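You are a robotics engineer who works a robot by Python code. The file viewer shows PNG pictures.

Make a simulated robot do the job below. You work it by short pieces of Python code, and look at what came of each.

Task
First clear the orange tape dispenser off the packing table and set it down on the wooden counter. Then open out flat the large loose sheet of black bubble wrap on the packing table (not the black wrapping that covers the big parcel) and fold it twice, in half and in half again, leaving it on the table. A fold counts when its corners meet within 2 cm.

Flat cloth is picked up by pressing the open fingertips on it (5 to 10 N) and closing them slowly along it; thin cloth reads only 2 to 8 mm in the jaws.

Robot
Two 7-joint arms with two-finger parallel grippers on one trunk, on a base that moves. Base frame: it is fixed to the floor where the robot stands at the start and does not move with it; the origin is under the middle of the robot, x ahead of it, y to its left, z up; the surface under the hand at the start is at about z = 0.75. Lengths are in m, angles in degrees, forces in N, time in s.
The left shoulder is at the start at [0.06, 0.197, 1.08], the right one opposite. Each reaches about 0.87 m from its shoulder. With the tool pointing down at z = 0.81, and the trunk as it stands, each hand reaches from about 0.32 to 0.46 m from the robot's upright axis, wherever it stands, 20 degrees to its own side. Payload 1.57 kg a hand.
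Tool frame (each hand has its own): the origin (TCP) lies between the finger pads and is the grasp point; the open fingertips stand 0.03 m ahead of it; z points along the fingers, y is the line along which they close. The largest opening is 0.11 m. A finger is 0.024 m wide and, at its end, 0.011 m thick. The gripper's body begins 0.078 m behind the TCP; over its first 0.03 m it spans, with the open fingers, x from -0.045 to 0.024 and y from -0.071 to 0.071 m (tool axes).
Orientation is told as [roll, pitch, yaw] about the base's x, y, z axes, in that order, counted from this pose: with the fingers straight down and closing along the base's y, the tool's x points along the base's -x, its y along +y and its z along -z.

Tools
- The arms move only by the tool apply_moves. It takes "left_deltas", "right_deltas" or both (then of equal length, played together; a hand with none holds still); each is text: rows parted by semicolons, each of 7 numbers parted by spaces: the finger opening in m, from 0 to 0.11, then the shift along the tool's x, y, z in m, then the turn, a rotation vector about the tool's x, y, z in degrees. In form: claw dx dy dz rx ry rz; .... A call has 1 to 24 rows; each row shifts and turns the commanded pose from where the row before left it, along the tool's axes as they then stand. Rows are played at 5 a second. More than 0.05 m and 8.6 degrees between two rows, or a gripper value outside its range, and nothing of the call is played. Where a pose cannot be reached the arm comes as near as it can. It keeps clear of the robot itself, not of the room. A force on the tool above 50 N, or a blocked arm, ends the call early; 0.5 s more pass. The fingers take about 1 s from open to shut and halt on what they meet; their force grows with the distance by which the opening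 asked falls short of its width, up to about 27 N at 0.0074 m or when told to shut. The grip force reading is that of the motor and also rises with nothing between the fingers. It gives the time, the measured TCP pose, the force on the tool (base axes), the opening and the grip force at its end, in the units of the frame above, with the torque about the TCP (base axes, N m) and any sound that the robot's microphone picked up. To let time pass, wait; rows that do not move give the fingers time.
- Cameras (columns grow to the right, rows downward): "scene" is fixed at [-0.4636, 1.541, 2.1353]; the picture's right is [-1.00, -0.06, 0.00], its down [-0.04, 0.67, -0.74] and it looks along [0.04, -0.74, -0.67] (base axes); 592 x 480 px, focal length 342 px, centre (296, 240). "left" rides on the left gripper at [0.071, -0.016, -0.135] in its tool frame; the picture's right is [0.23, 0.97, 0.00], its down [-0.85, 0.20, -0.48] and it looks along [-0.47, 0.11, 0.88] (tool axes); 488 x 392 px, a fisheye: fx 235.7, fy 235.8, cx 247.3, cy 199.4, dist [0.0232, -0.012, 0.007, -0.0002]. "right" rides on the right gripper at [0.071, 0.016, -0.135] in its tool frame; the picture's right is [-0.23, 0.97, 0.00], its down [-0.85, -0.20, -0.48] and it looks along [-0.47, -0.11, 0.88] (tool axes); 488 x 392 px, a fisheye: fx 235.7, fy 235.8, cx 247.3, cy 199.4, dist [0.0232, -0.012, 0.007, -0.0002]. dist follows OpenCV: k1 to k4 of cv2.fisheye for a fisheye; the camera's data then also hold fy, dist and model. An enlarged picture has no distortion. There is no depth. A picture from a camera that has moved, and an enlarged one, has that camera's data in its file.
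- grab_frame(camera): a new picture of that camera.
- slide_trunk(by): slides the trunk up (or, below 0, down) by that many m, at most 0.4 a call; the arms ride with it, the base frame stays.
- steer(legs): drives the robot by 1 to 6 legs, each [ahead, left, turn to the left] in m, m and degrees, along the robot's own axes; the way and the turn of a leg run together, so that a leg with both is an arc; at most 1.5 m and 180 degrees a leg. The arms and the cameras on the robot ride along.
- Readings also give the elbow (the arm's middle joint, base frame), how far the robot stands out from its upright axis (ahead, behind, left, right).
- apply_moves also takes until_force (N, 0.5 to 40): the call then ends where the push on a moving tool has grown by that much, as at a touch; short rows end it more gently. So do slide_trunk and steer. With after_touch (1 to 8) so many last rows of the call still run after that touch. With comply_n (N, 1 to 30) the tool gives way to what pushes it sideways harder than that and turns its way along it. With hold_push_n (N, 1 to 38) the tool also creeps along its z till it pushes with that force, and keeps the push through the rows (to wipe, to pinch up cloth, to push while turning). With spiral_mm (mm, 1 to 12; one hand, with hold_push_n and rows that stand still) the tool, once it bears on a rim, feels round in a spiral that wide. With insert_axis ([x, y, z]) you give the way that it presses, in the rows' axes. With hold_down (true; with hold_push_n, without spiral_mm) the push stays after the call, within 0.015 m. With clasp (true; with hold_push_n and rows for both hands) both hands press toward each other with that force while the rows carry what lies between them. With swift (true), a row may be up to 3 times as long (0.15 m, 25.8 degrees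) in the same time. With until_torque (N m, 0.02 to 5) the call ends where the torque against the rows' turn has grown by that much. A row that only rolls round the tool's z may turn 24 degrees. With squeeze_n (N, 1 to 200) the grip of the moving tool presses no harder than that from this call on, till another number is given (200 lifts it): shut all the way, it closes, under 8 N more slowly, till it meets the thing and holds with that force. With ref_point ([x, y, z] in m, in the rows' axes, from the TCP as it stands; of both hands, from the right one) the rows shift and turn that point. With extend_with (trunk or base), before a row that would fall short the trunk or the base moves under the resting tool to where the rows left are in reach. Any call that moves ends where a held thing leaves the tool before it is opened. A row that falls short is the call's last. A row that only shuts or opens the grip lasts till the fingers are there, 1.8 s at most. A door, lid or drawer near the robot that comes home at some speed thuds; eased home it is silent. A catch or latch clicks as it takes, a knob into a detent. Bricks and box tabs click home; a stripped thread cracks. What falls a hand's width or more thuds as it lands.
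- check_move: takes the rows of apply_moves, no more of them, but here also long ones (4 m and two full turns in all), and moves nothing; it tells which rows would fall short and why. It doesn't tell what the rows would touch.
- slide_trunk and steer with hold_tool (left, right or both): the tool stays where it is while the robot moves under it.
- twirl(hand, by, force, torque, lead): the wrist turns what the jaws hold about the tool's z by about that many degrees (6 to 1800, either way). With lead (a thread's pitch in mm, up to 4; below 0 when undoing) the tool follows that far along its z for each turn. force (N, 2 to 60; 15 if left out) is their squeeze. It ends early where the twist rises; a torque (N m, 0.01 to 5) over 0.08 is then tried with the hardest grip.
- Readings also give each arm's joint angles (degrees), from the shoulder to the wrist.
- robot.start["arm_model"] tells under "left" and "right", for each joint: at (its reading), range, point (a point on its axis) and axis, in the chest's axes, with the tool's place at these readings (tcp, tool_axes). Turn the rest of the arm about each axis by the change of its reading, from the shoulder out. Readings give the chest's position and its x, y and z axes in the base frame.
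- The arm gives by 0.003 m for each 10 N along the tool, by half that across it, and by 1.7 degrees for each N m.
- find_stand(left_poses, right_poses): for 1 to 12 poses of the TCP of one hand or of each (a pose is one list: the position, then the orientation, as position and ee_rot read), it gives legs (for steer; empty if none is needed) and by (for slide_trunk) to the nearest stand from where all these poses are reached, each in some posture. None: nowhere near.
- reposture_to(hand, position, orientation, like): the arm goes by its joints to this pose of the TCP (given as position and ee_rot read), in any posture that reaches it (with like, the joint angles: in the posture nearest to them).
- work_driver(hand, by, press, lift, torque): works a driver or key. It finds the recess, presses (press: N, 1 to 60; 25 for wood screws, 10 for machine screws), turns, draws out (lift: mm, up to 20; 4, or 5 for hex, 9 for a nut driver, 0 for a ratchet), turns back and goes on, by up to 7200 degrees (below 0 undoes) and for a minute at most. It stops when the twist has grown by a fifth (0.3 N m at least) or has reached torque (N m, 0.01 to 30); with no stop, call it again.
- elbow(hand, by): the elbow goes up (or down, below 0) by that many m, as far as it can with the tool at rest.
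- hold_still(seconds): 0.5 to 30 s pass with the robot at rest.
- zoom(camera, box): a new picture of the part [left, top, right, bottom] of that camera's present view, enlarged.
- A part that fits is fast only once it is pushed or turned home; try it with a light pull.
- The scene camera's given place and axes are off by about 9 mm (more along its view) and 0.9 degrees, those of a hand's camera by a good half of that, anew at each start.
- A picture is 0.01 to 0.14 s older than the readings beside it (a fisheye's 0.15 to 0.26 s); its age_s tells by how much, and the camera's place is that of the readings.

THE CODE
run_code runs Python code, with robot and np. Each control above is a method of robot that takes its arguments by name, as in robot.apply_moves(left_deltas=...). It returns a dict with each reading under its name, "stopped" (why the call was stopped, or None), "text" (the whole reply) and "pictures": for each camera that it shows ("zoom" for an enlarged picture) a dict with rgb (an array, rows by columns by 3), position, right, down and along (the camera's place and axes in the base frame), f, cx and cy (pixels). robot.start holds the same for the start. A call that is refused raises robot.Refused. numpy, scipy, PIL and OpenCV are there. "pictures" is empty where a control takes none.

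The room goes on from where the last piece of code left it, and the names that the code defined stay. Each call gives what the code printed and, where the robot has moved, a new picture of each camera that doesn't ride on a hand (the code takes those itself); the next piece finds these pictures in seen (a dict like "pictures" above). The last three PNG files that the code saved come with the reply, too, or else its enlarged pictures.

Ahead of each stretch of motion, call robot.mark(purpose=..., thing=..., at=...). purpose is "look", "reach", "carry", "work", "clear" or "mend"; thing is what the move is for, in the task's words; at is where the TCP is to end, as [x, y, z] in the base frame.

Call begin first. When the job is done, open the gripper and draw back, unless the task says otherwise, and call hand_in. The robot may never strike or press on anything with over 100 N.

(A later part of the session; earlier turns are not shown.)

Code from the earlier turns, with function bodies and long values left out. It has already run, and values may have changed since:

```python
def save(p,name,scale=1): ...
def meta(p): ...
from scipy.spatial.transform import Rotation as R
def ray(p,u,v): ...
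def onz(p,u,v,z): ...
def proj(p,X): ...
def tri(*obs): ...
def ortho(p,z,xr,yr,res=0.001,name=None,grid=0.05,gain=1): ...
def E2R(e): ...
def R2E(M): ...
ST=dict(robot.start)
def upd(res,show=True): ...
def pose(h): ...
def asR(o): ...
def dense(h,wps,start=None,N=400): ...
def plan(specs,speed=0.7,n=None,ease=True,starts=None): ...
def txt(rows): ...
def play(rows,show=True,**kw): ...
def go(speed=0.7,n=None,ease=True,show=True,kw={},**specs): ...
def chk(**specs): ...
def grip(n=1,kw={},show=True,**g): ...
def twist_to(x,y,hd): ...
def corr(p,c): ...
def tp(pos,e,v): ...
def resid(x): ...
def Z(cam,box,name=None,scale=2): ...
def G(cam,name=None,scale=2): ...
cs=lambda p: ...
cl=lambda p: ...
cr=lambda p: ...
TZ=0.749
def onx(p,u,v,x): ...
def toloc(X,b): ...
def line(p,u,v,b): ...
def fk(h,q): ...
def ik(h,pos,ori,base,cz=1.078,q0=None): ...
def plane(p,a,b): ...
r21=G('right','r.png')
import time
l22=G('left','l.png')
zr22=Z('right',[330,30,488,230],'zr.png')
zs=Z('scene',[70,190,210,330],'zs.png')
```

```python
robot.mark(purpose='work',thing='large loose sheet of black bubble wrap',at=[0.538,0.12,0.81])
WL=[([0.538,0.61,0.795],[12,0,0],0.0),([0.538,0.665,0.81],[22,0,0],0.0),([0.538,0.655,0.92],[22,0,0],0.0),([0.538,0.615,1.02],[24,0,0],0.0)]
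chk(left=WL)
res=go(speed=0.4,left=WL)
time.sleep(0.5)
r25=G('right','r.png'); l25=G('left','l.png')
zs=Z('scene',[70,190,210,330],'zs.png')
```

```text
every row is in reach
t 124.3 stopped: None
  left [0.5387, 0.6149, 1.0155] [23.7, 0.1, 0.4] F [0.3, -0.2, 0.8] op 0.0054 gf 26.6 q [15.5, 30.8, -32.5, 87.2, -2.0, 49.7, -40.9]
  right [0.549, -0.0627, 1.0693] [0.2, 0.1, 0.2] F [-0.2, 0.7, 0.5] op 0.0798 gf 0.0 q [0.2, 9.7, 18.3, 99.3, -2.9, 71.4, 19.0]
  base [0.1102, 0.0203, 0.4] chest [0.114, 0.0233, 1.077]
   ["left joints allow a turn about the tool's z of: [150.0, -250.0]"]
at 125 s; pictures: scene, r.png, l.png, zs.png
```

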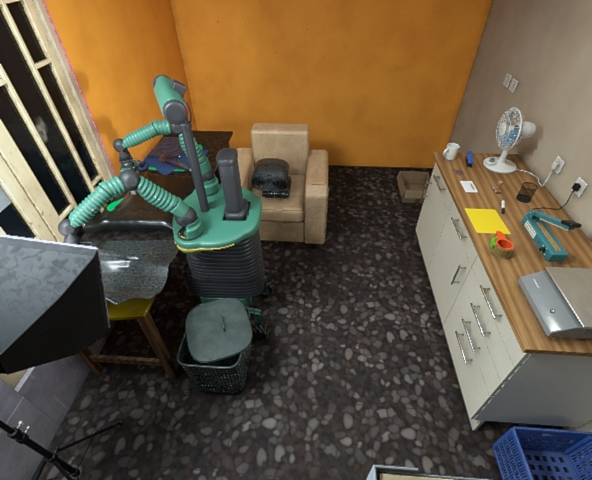

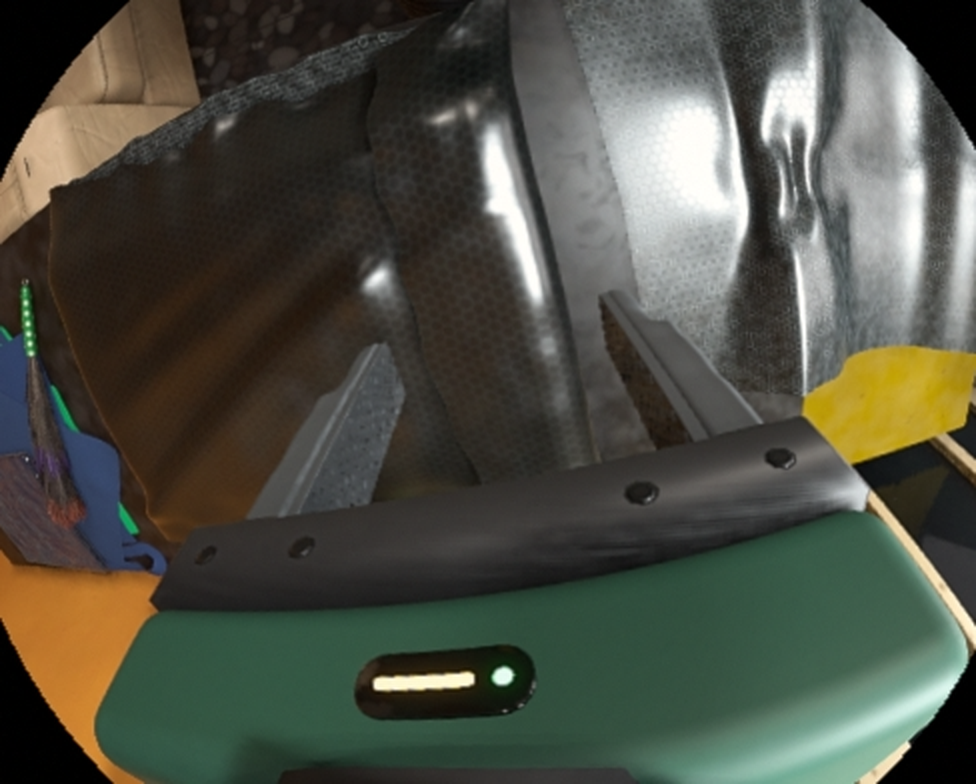

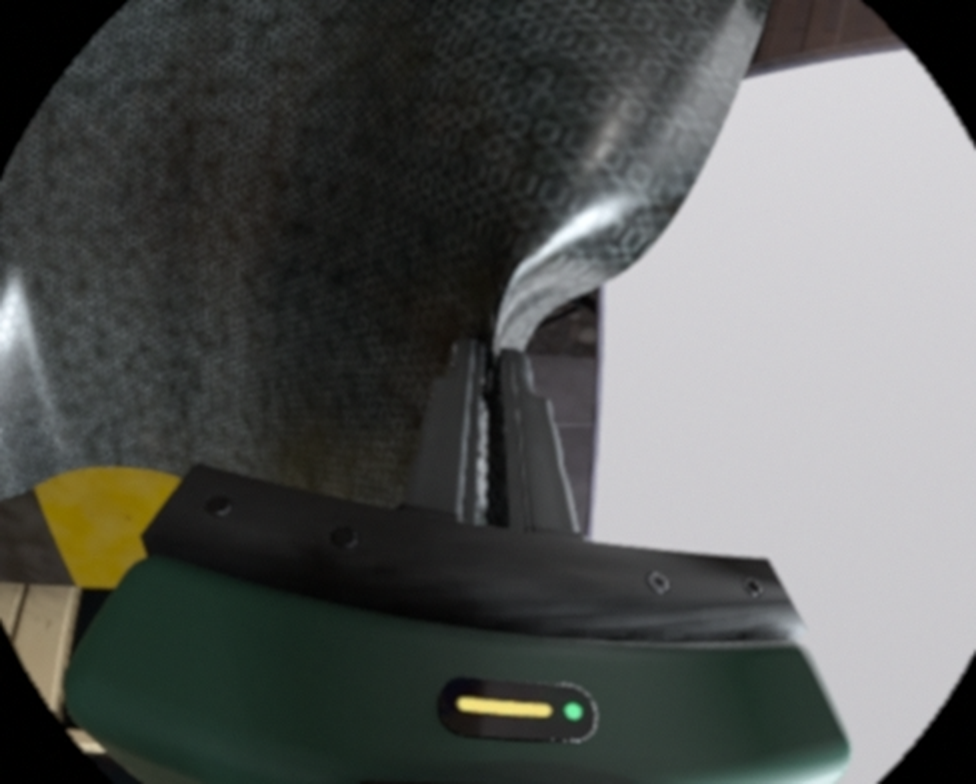

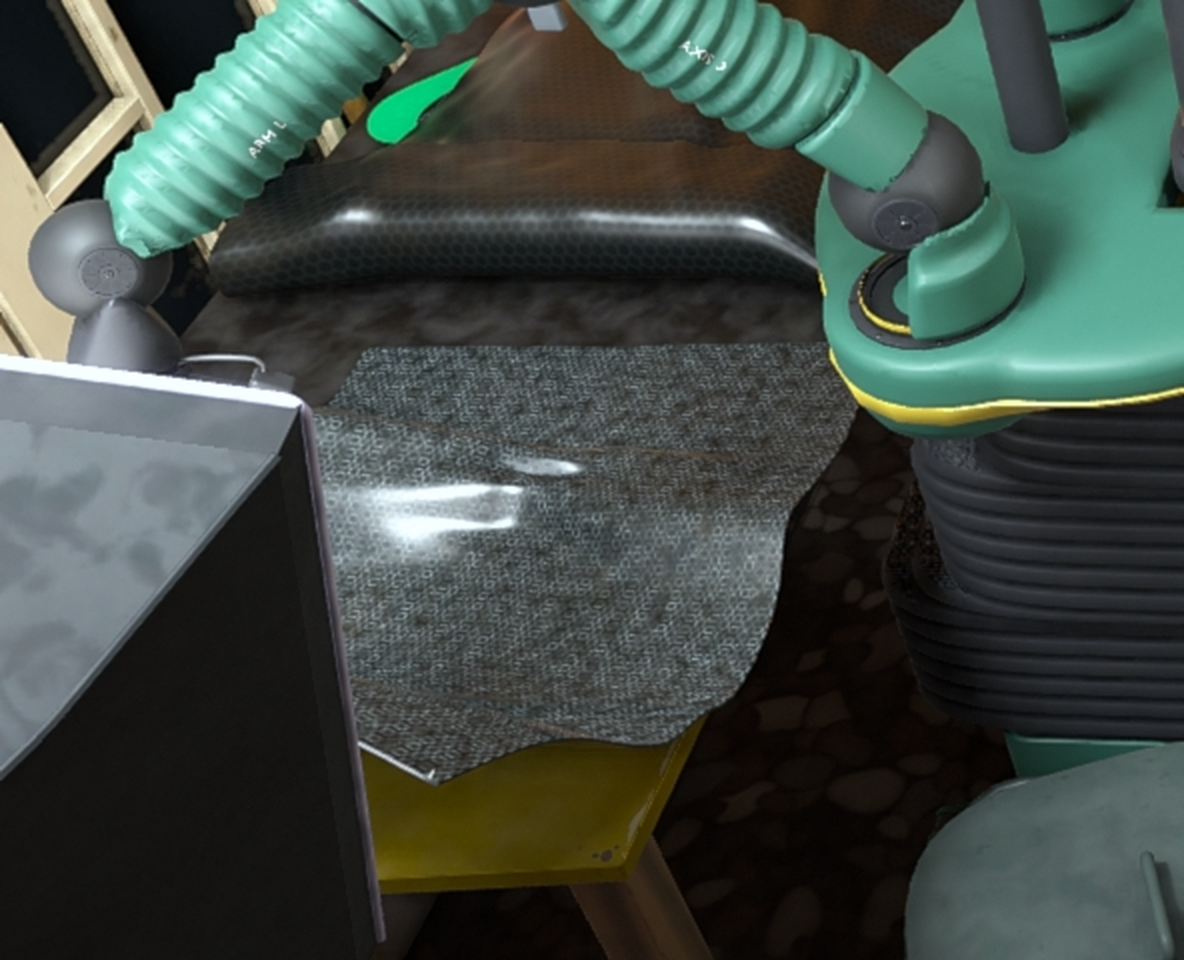

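```python
zr25=Z('right',[240,0,450,130],'zr.png')
zs5=Z('scene',[100,230,180,295],'zs.png')
print('right edge scene',[onz(zs,u/2,v/2,0.752).round(4) for u,v in [(366,348),(500,346),(620,346),(720,344),(825,343)]])
print('right edge hand',[onz(r25,u/2,v/2,0.752).round(4) for u,v in [(562,5),(590,80),(615,170),(630,260)]])
ortho(r25,0.752,(0.25,0.9),(-0.1,0.7),name='o1.png')
```

```text
right edge scene [array([0.7778, 0.0711, 0.752 ]), array([0.6595, 0.0636, 0.752 ]), array([0.5527, 0.0591, 0.752 ]), array([0.4648, 0.0528, 0.752 ]), array([0.3719, 0.0476, 0.752 ])]
right edge hand [array([0.3493, 0.046 , 0.752 ]), array([0.4261, 0.0543, 0.752 ]), array([0.5143, 0.0602, 0.752 ]), array([0.6041, 0.0606, 0.752 ])]
at 125 s; pictures: zr.png, zs.png, o1.png
```

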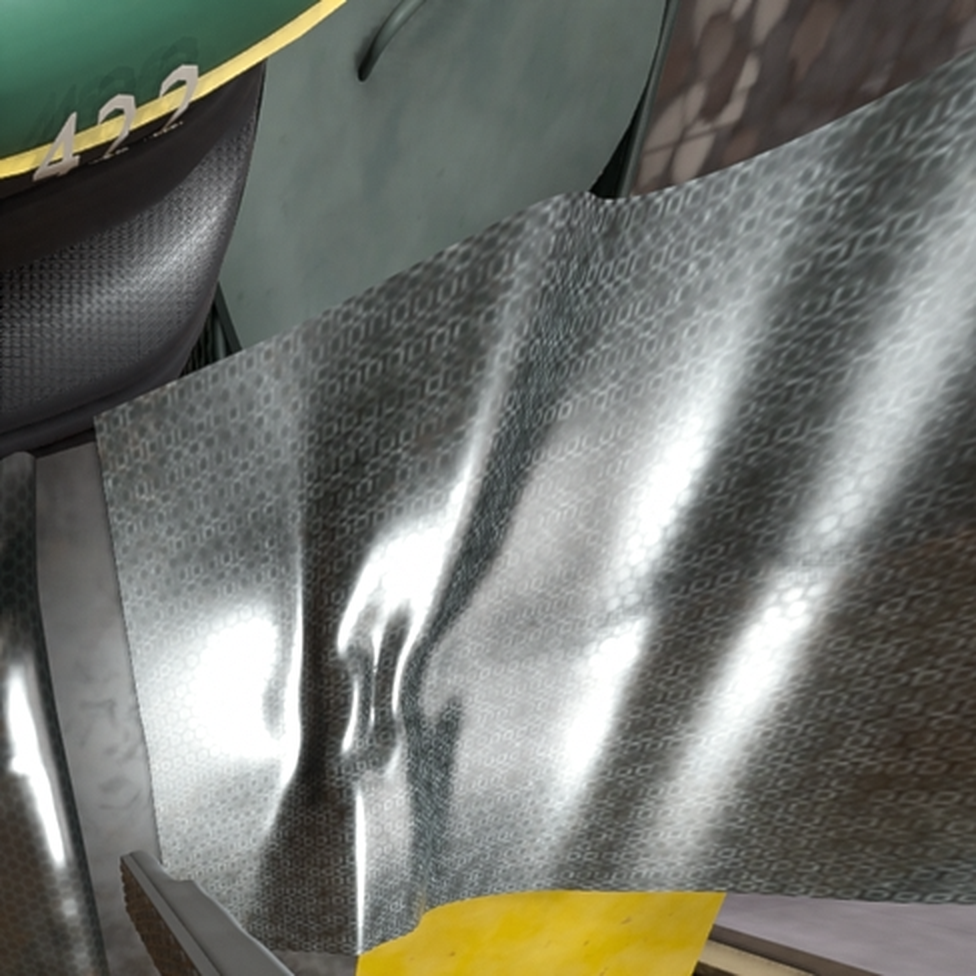

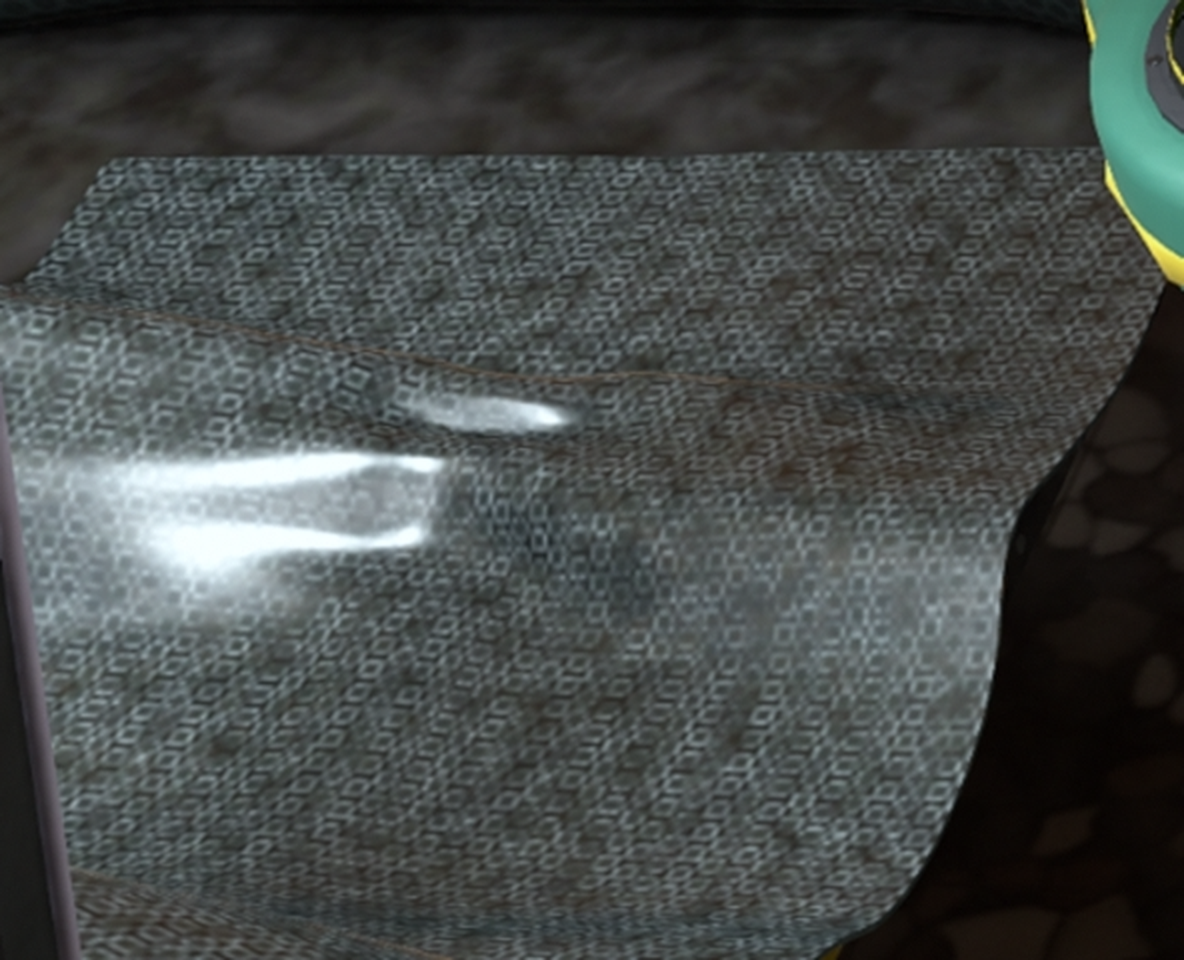

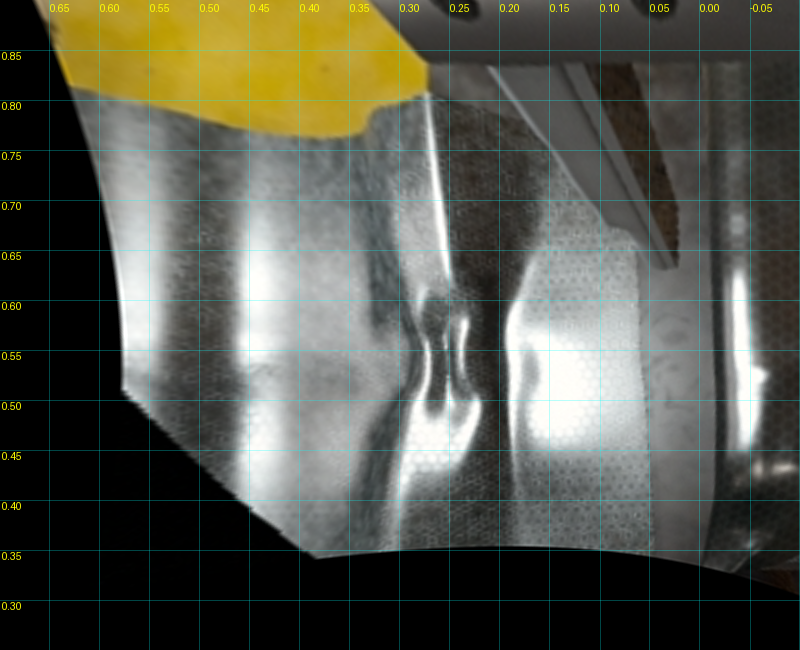

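```python
robot.mark(purpose='work',thing='large loose sheet of black bubble wrap',at=[0.61,0.24,0.783])
WR=[([0.59,0.17,0.93],[0,0,65],0.105),([0.61,0.24,0.84],[0,0,90],0.11)]
chk(right=WR+[([0.61,0.24,0.78],None,None)])
print(ik('right',[0.61,0.24,0.783],[0,0,90],[0.114,0.023,0.4],q0=[-30,60,15,50,-15,60,-40]))
```

```text
every row is in reach
(array([-38.,  75.,  15.,  42., -16.,  65., -41.]), 0.0)
at 125 s; pictures: scene
```

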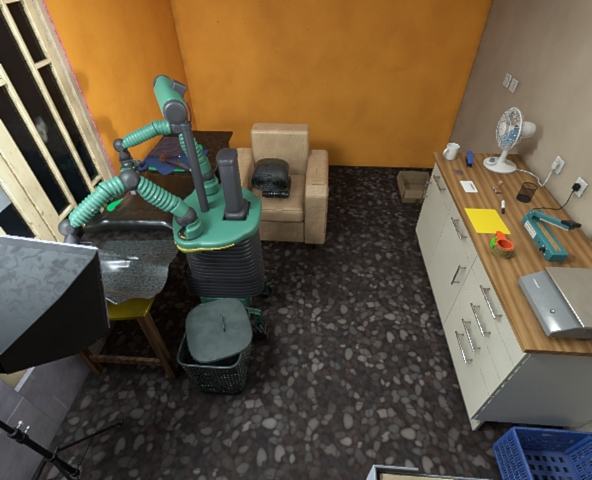

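```python
res=go(speed=0.8,right=WR)
r26=G('right','r0.png')
res=go(n=10,ease=False,kw=dict(until_force=10),right=[([0.61,0.238,0.775],[0,0,90],0.11)])
time.sleep(0.5)
r27=G('right','r.png')
zs=Z('scene',[70,190,210,330],'zs.png')
```

```text
t 129.3 stopped: None
  left [0.5391, 0.6153, 1.0155] [24.1, 0.2, 0.4] F [0.4, -0.1, -0.2] op 0.0054 gf 26.7 q [13.5, 31.1, -35.1, 87.4, -0.6, 49.5, -41.7]
  right [0.6113, 0.2403, 0.8404] [0.0, 0.0, 90.1] F [0.0, -0.2, 0.1] op 0.1097 gf 0.1 q [-26.0, 74.0, 49.5, 45.7, -49.1, 75.1, -29.5]
  base [0.1102, 0.0203, 0.4] chest [0.1141, 0.0235, 1.0768]
   ["right joints allow a turn about the tool's z of: [10.0, -140.0]"]
t 132.8 stopped: stopped in row 10 (right hand): the force on the tool changed by as much as was asked; the commanded pose now lies on the row's line, as far along as the tool got
  left [0.5392, 0.6154, 1.0153] [24.1, 0.2, 0.4] F [-1.0, -0.9, 0.6] op 0.0054 gf 27.2 q [13.5, 31.3, -35.1, 87.4, -0.6, 49.5, -41.7]
  right [0.6087, 0.2405, 0.7843] [0.0, 0.0, 90.0] F [0.7, -0.1, 1.9] op 0.1097 gf 0.1 q [-26.3, 80.3, 50.3, 44.4, -53.2, 71.1, -28.7]
  base [0.1102, 0.0203, 0.4] chest [0.1138, 0.0235, 1.0772]
   ["right joints allow a turn about the tool's z of: [0.0, -140.0]", "stopped in row 10 (right hand): the force on the tool changed by as much as was asked; the commanded pose now lies on the row's line, as far along as the tool got"]
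at 133 s; pictures: scene, r0.png, r.png, zs.png
```

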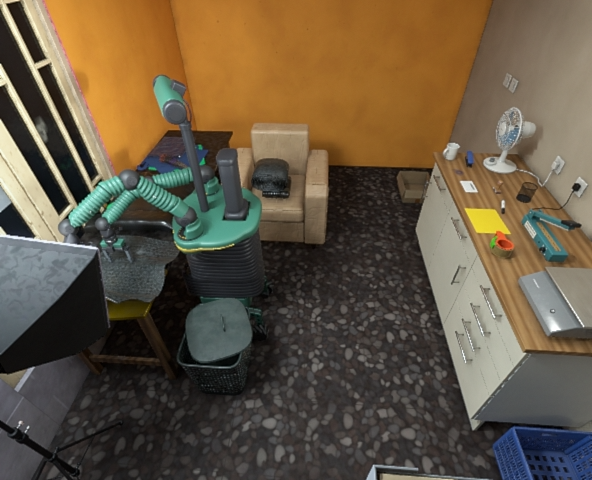

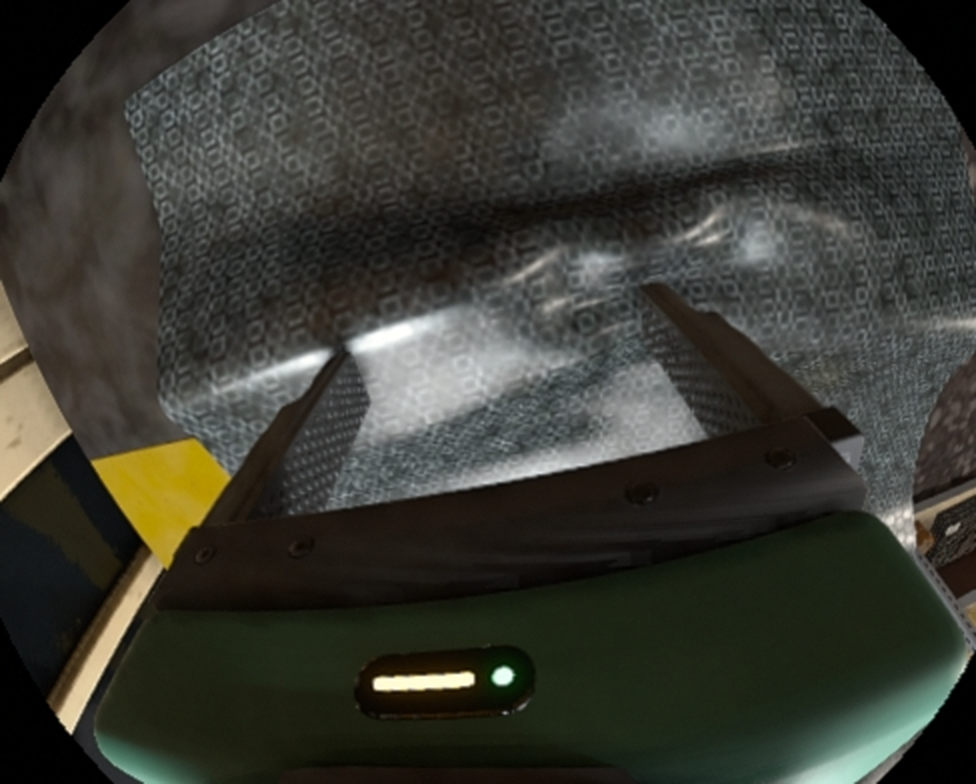

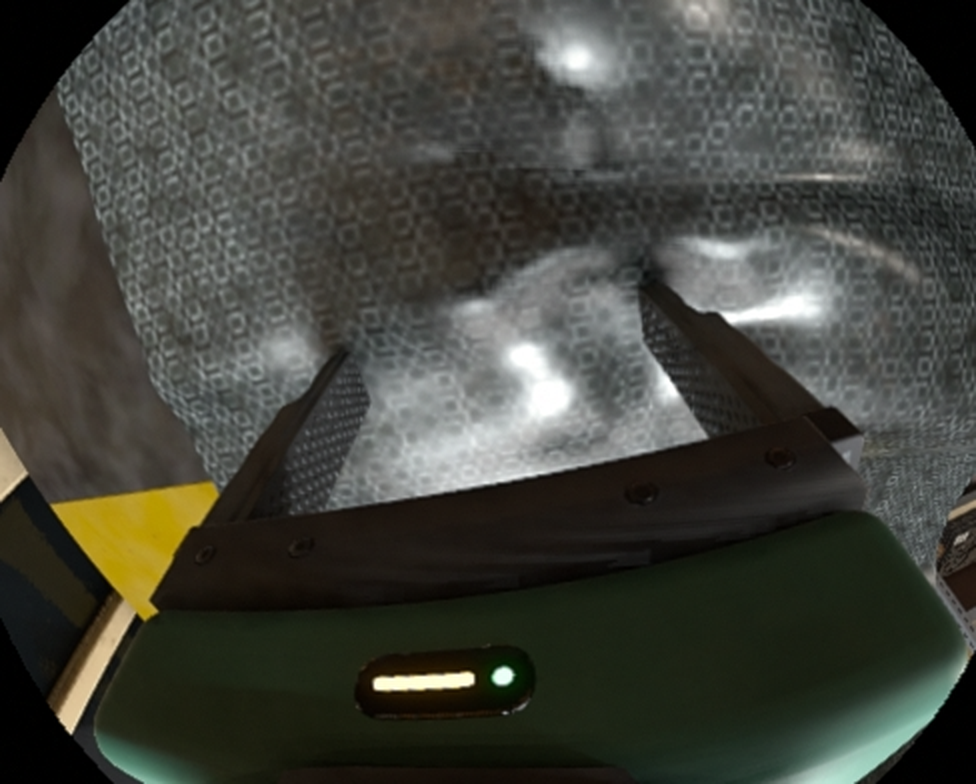

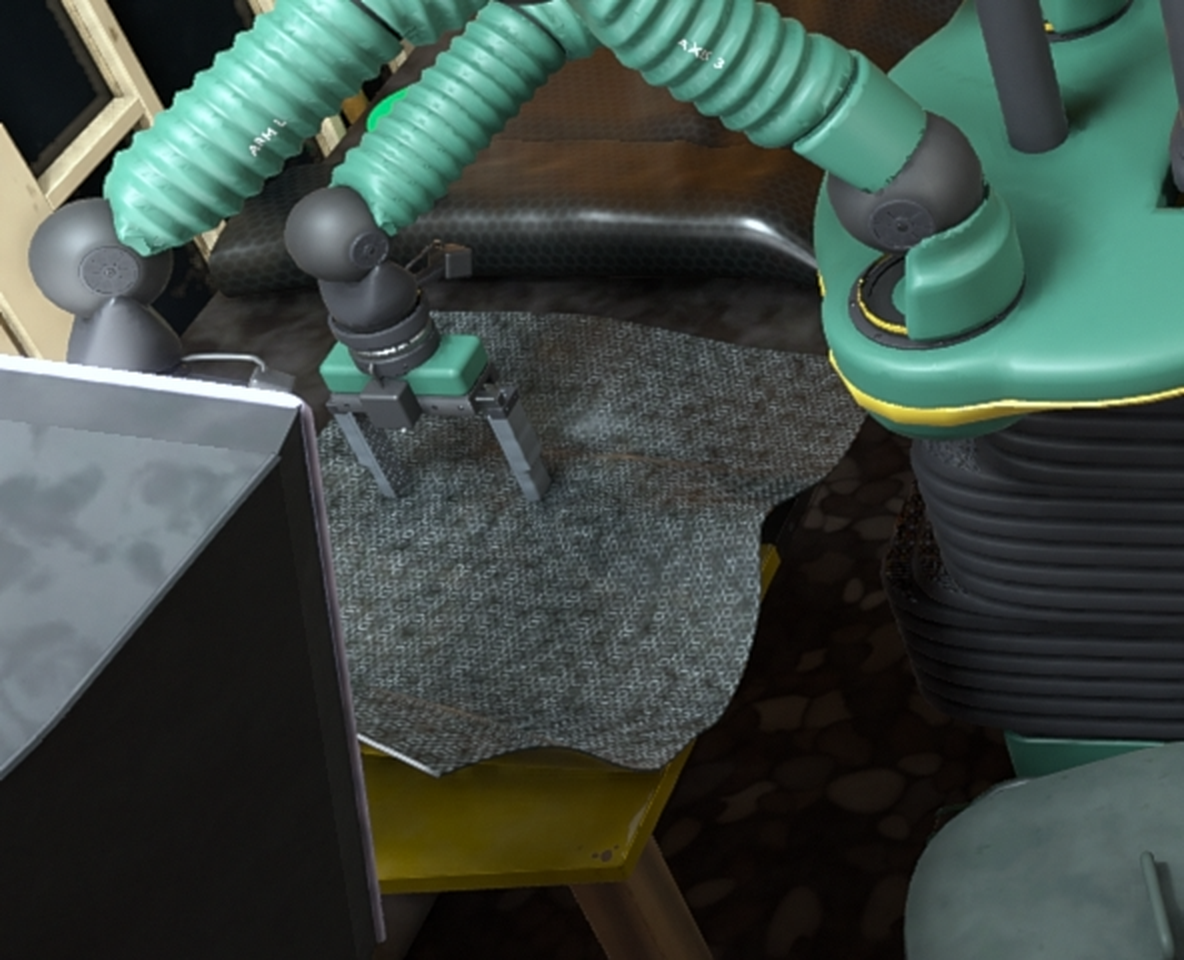

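```python
robot.mark(purpose='work',thing='large loose sheet of black bubble wrap',at=[0.45,0.245,0.783])
res=go(speed=0.6,right=[([0.60,0.24,0.835],[0,0,90],0.11),([0.45,0.245,0.85],[0,0,90],0.11)])
time.sleep(0.5)
r28=G('right','r.png')
zs=Z('scene',[70,190,210,330],'zs.png')
```

```text
t 135.3 stopped: None
  left [0.5394, 0.6154, 1.0152] [24.1, 0.2, 0.4] F [0.1, 0.0, 0.1] op 0.0054 gf 27.0 q [13.5, 31.3, -35.1, 87.5, -0.6, 49.3, -41.6]
  right [0.4494, 0.2433, 0.851] [-0.1, 0.0, 90.0] F [-0.8, -0.2, -0.1] op 0.1097 gf 0.1 q [-22.5, 58.6, 53.8, 87.1, -51.9, 61.4, -0.5]
  base [0.1102, 0.0203, 0.4] chest [0.114, 0.0245, 1.0788]
   ["right joints allow a turn about the tool's z of: [40.0, -180.0]"]
at 135 s; pictures: scene, r.png, zs.png
```

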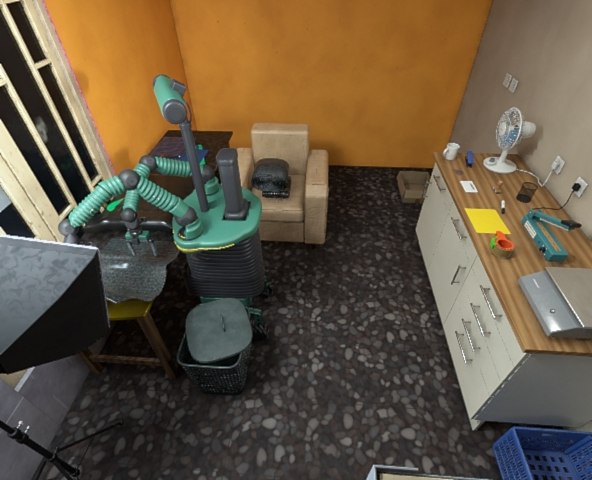

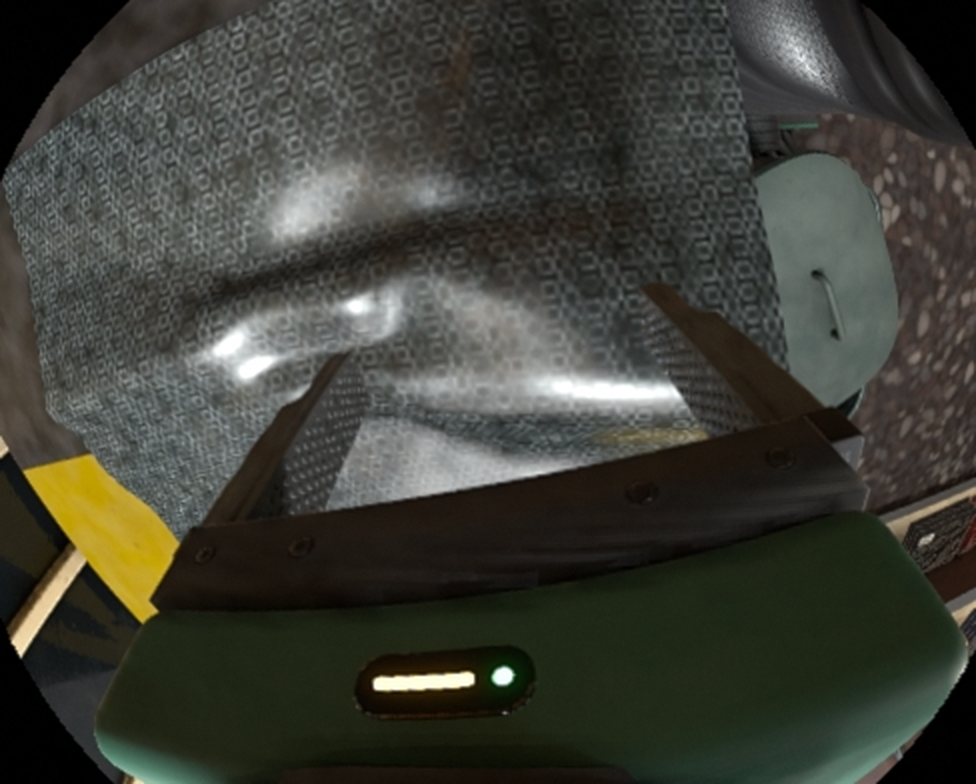

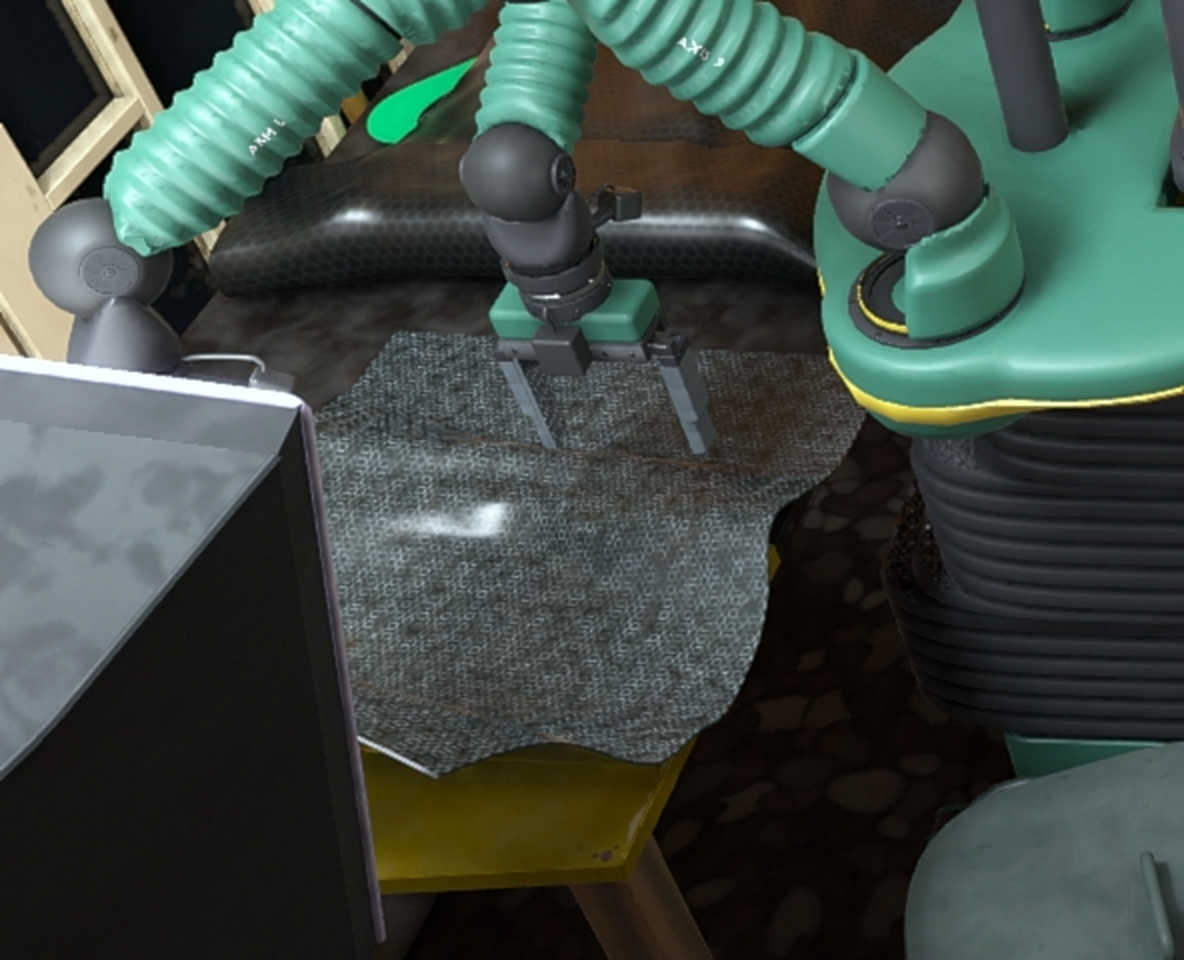

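```python
print([onz(r28,u/2,v/2,0.782).round(3) for u,v in [(620,392),(450,385),(360,305),(240,360)]])
res=go(n=10,ease=False,kw=dict(until_force=10),right=[([0.45,0.255,0.775],[0,0,90],0.11)])
robot.mark(purpose='clear',thing='large loose sheet of black bubble wrap',at=[0.54,-0.17,1.04])
WR=[([0.455,0.235,0.86],[0,0,90],0.11),([0.54,-0.17,1.04],[12,0,90],0.11)]
WR=[([0.455,0.235,0.86],[0,0,90],0.11),([0.54,-0.17,1.04],R.from_euler('x',15,degrees=True).as_matrix()@E2R([0,0,90]),0.11)]
chk(right=WR)
res=go(speed=0.8,right=WR)
time.sleep(0.5)
r29=G('right','r.png')
zs=Z('scene',[70,190,210,330],'zs.png')
```

```text
[array([0.398, 0.296, 0.782]), array([0.478, 0.274, 0.782]), array([0.508, 0.224, 0.782]), array([0.582, 0.234, 0.782])]
t 138.9 stopped: stopped in row 10 (right hand): the force on the tool changed by as much as was asked; the commanded pose now lies on the row's line, as far along as the tool got
  left [0.539, 0.6154, 1.0155] [24.1, 0.2, 0.4] F [0.6, 0.4, -0.4] op 0.0054 gf 26.9 q [13.5, 31.4, -35.1, 87.5, -0.6, 49.3, -41.7]
  right [0.4509, 0.2566, 0.7845] [-0.1, 0.0, 90.1] F [1.5, -0.7, 3.0] op 0.1097 gf 0.1 q [-27.3, 66.2, 48.2, 82.6, -55.1, 56.3, 0.2]
  base [0.1102, 0.0203, 0.4] chest [0.1135, 0.0242, 1.0788]
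   ["right joints allow a turn about the tool's z of: [0.0, -180.0]", "stopped in row 10 (right hand): the force on the tool changed by as much as was asked; the commanded pose now lies on the row's line, as far along as the tool got"]
every row is in reach
t 143.3 stopped: None
  left [0.5397, 0.6159, 1.016] [24.2, 0.2, 0.4] F [-0.2, -0.6, -0.2] op 0.0054 gf 27.1 q [13.8, 31.6, -35.0, 87.3, -0.4, 49.3, -41.8]
  right [0.5413, -0.1717, 1.0364] [0.0, -14.7, 90.0] F [0.1, -0.6, 0.4] op 0.1097 gf 0.0 q [75.5, 47.6, 96.7, 109.3, -35.0, 73.8, -59.0]
  base [0.1102, 0.0203, 0.4] chest [0.1144, 0.0223, 1.0783]
   ["right joints allow a turn about the tool's z of: [270.0, -140.0]"]
at 143 s; pictures: scene, r.png, zs.png
```

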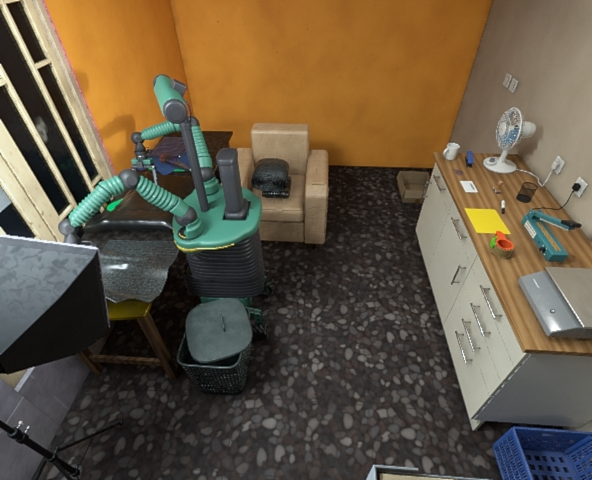

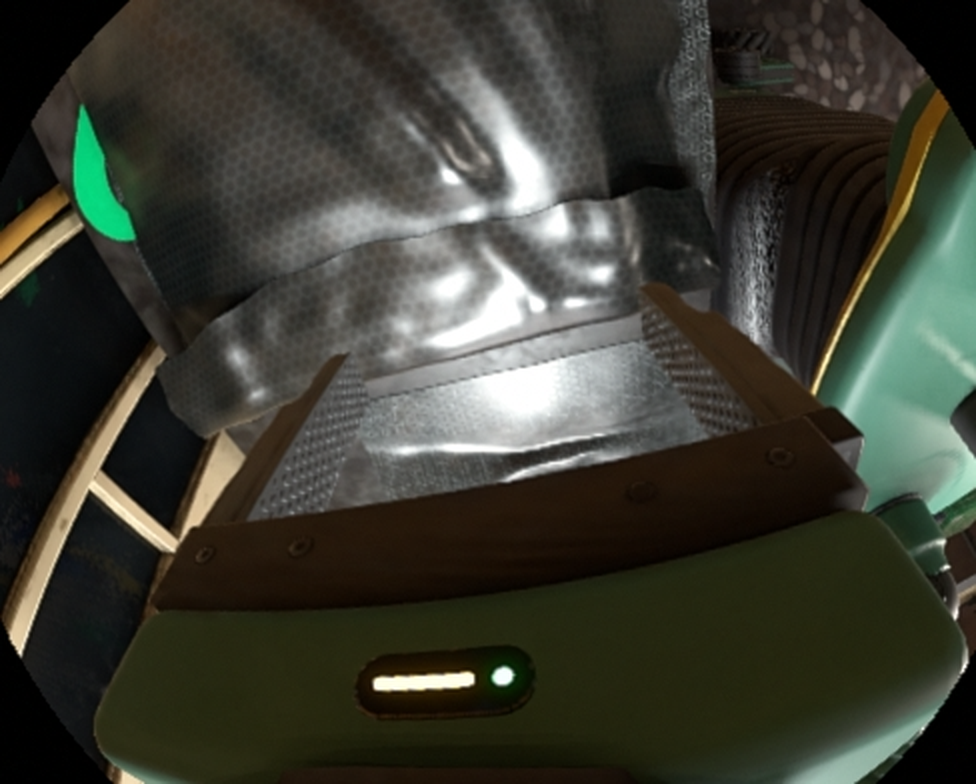

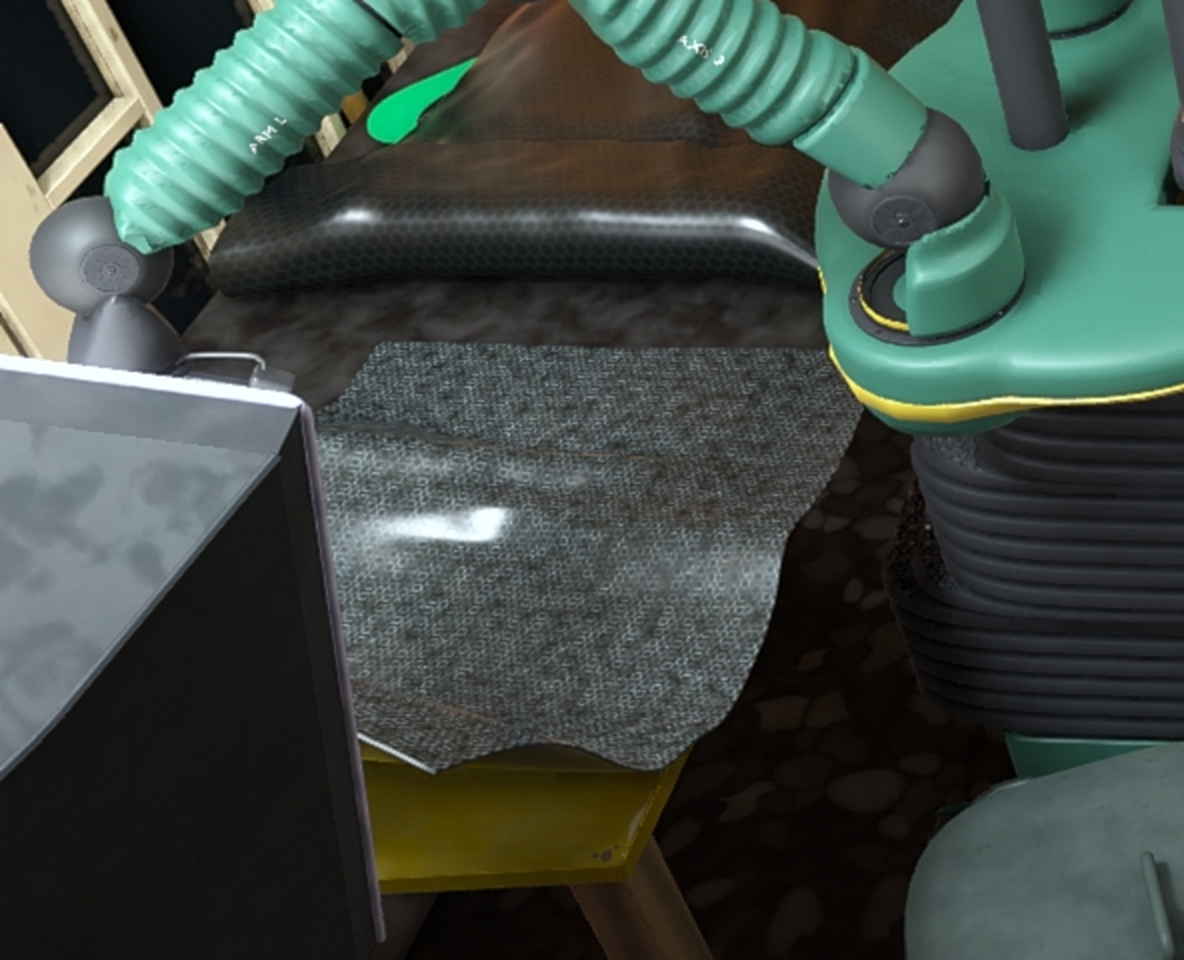

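```python
print('right edge',[onz(zs,u/2,v/2,0.752).round(4) for u,v in [(379,342),(500,345),(620,348),(720,350),(825,352)]])
robot.mark(purpose='work',thing='large loose sheet of black bubble wrap',at=[0.538,0.13,0.81])
WL=[([0.538,0.47,1.05],[32,0,0],0.0),([0.538,0.33,1.02],[42,0,0],0.0),([0.538,0.225,0.945],[50,0,0],0.0)]
WR=[(None,None,0.07),(None,None,0.03),(None,None,0.0)]
chk(left=WL+[([0.538,0.13,0.81],[35,0,0],0)])
res=go(speed=0.45,left=WL,right=WR)
time.sleep(0.5)
r30=G('right','r.png'); l30=G('left','l.png')
zs=Z('scene',[70,190,210,330],'zs.png')
```

```text
right edge [array([0.7698, 0.0629, 0.752 ]), array([0.6601, 0.0623, 0.752 ]), array([0.5517, 0.0617, 0.752 ]), array([0.462 , 0.0606, 0.752 ]), array([0.3682, 0.0593, 0.752 ])]
every row is in reach
t 149.4 stopped: None
  left [0.5352, 0.2244, 0.9449] [49.9, 0.1, 0.0] F [0.4, 0.3, 0.4] op 0.0049 gf 26.8 q [-28.2, 31.0, -1.9, 111.7, -45.4, 71.5, 54.7]
  right [0.54, -0.1733, 1.0355] [0.2, -15.3, 89.7] F [0.4, -0.6, -0.8] op 0.0 gf 21.1 q [75.5, 47.6, 96.6, 109.3, -34.7, 73.7, -58.9]
  base [0.1102, 0.0203, 0.4] chest [0.1138, 0.0206, 1.0804]
   ["left joints allow a turn about the tool's z of: [240.0, 0.0]", "right joints allow a turn about the tool's z of: [270.0, -140.0]"]
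at 150 s; pictures: scene, r.png, l.png, zs.png
```

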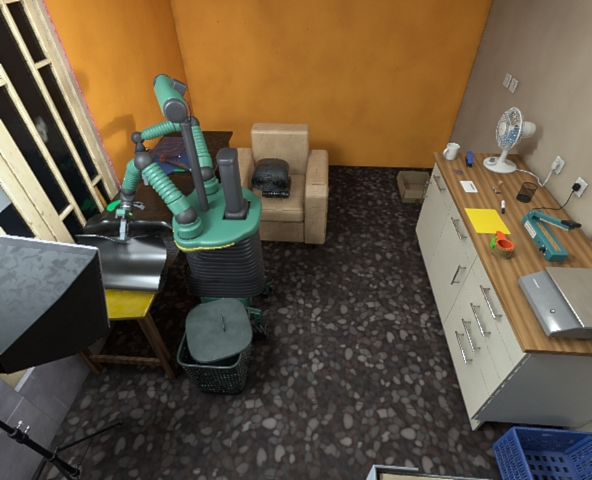

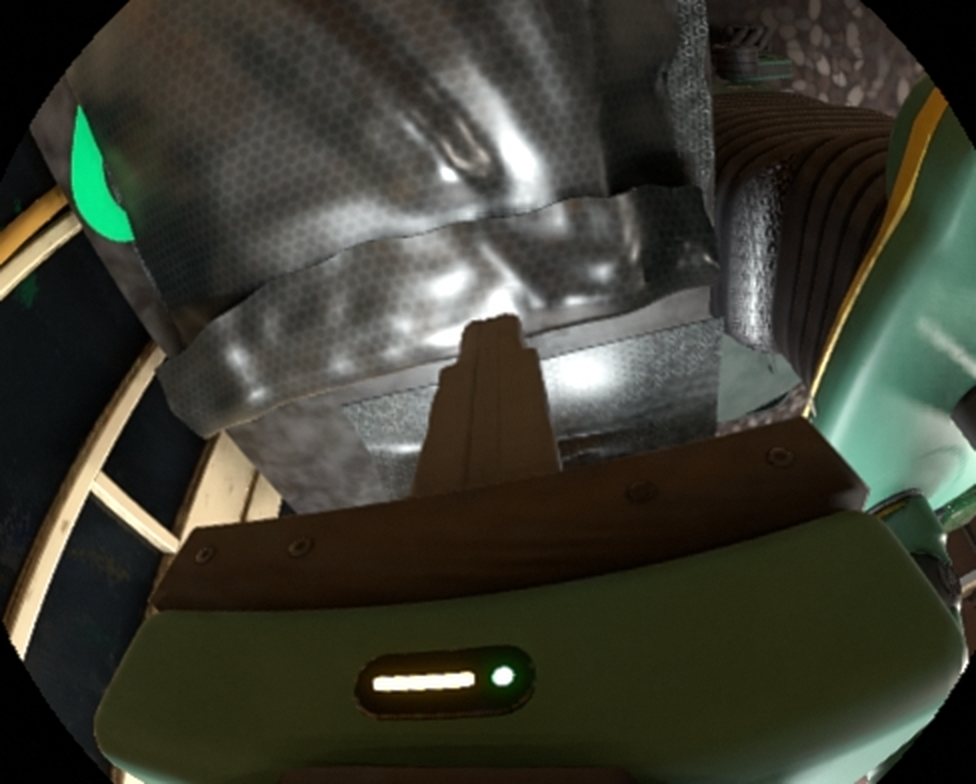

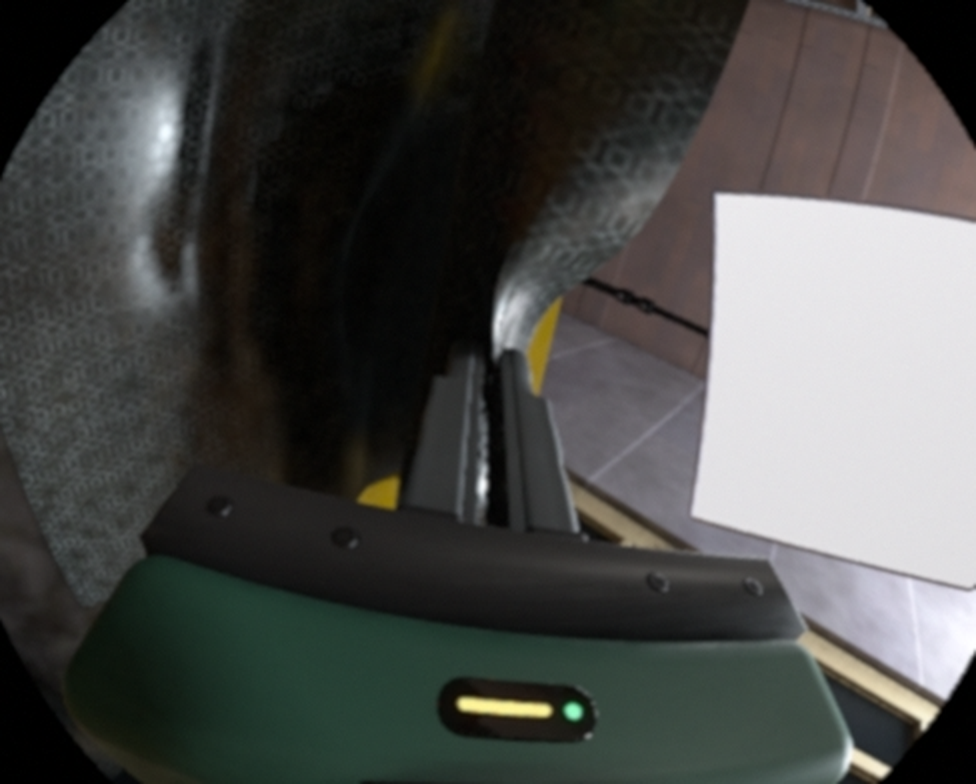

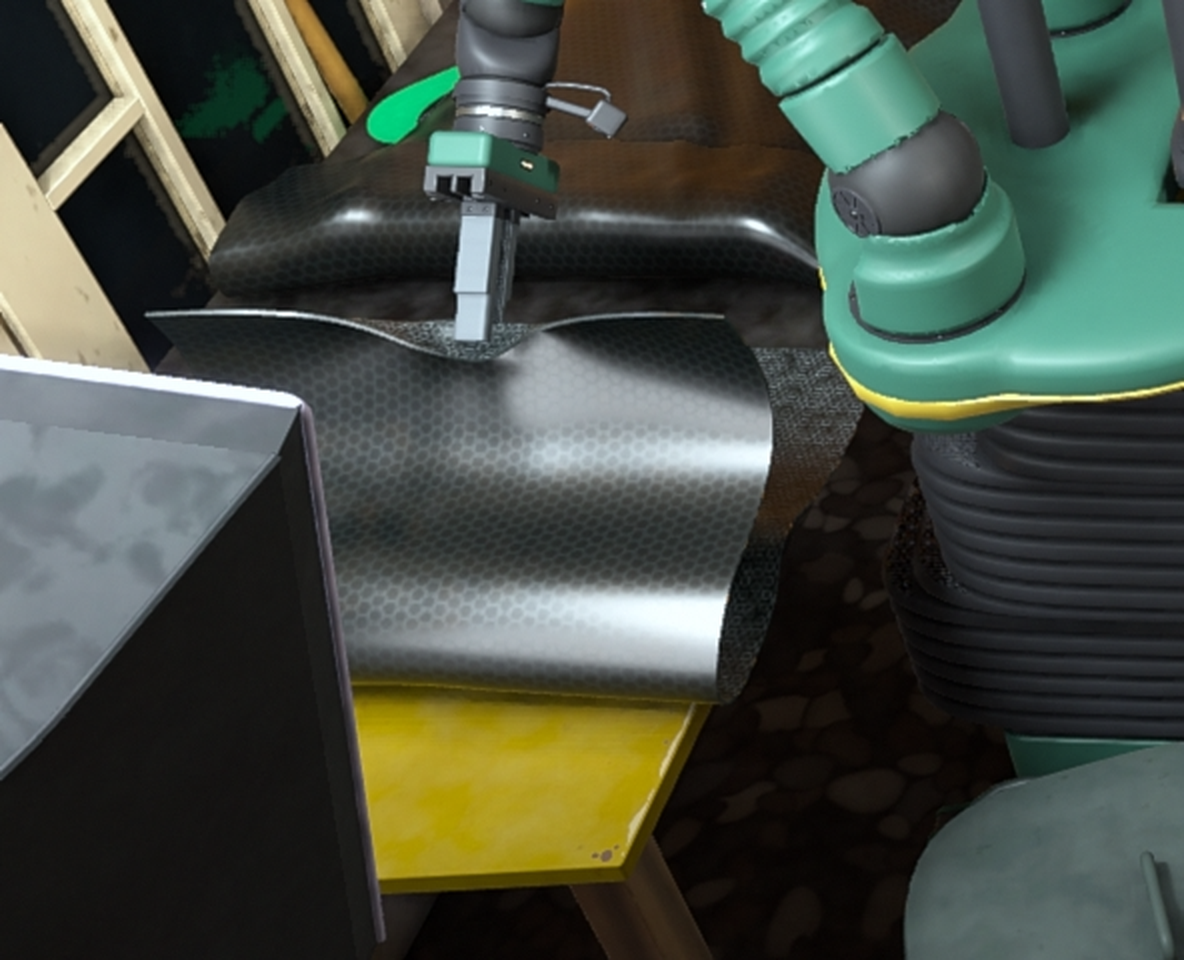

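```python
zr30=Z('right',[150,130,390,250],'zr.png')
b_near=onz(r30,722/2,318/2,0.751); b_far=onz(r30,340/2,405/2,0.752); print(b_near,b_far,np.linalg.norm(b_near-b_far))
print(onz(zs,724/2,317/2,0.93),onz(zs,146/2,314/2,0.93))
```

```text
[0.3150338  0.05827092 0.751     ] [0.76924852 0.06312994 0.752     ] 0.4542418129852738
[0.3534894  0.21347702 0.93      ] [0.81071755 0.22891026 0.93      ]
at 150 s; pictures: zr.png
```

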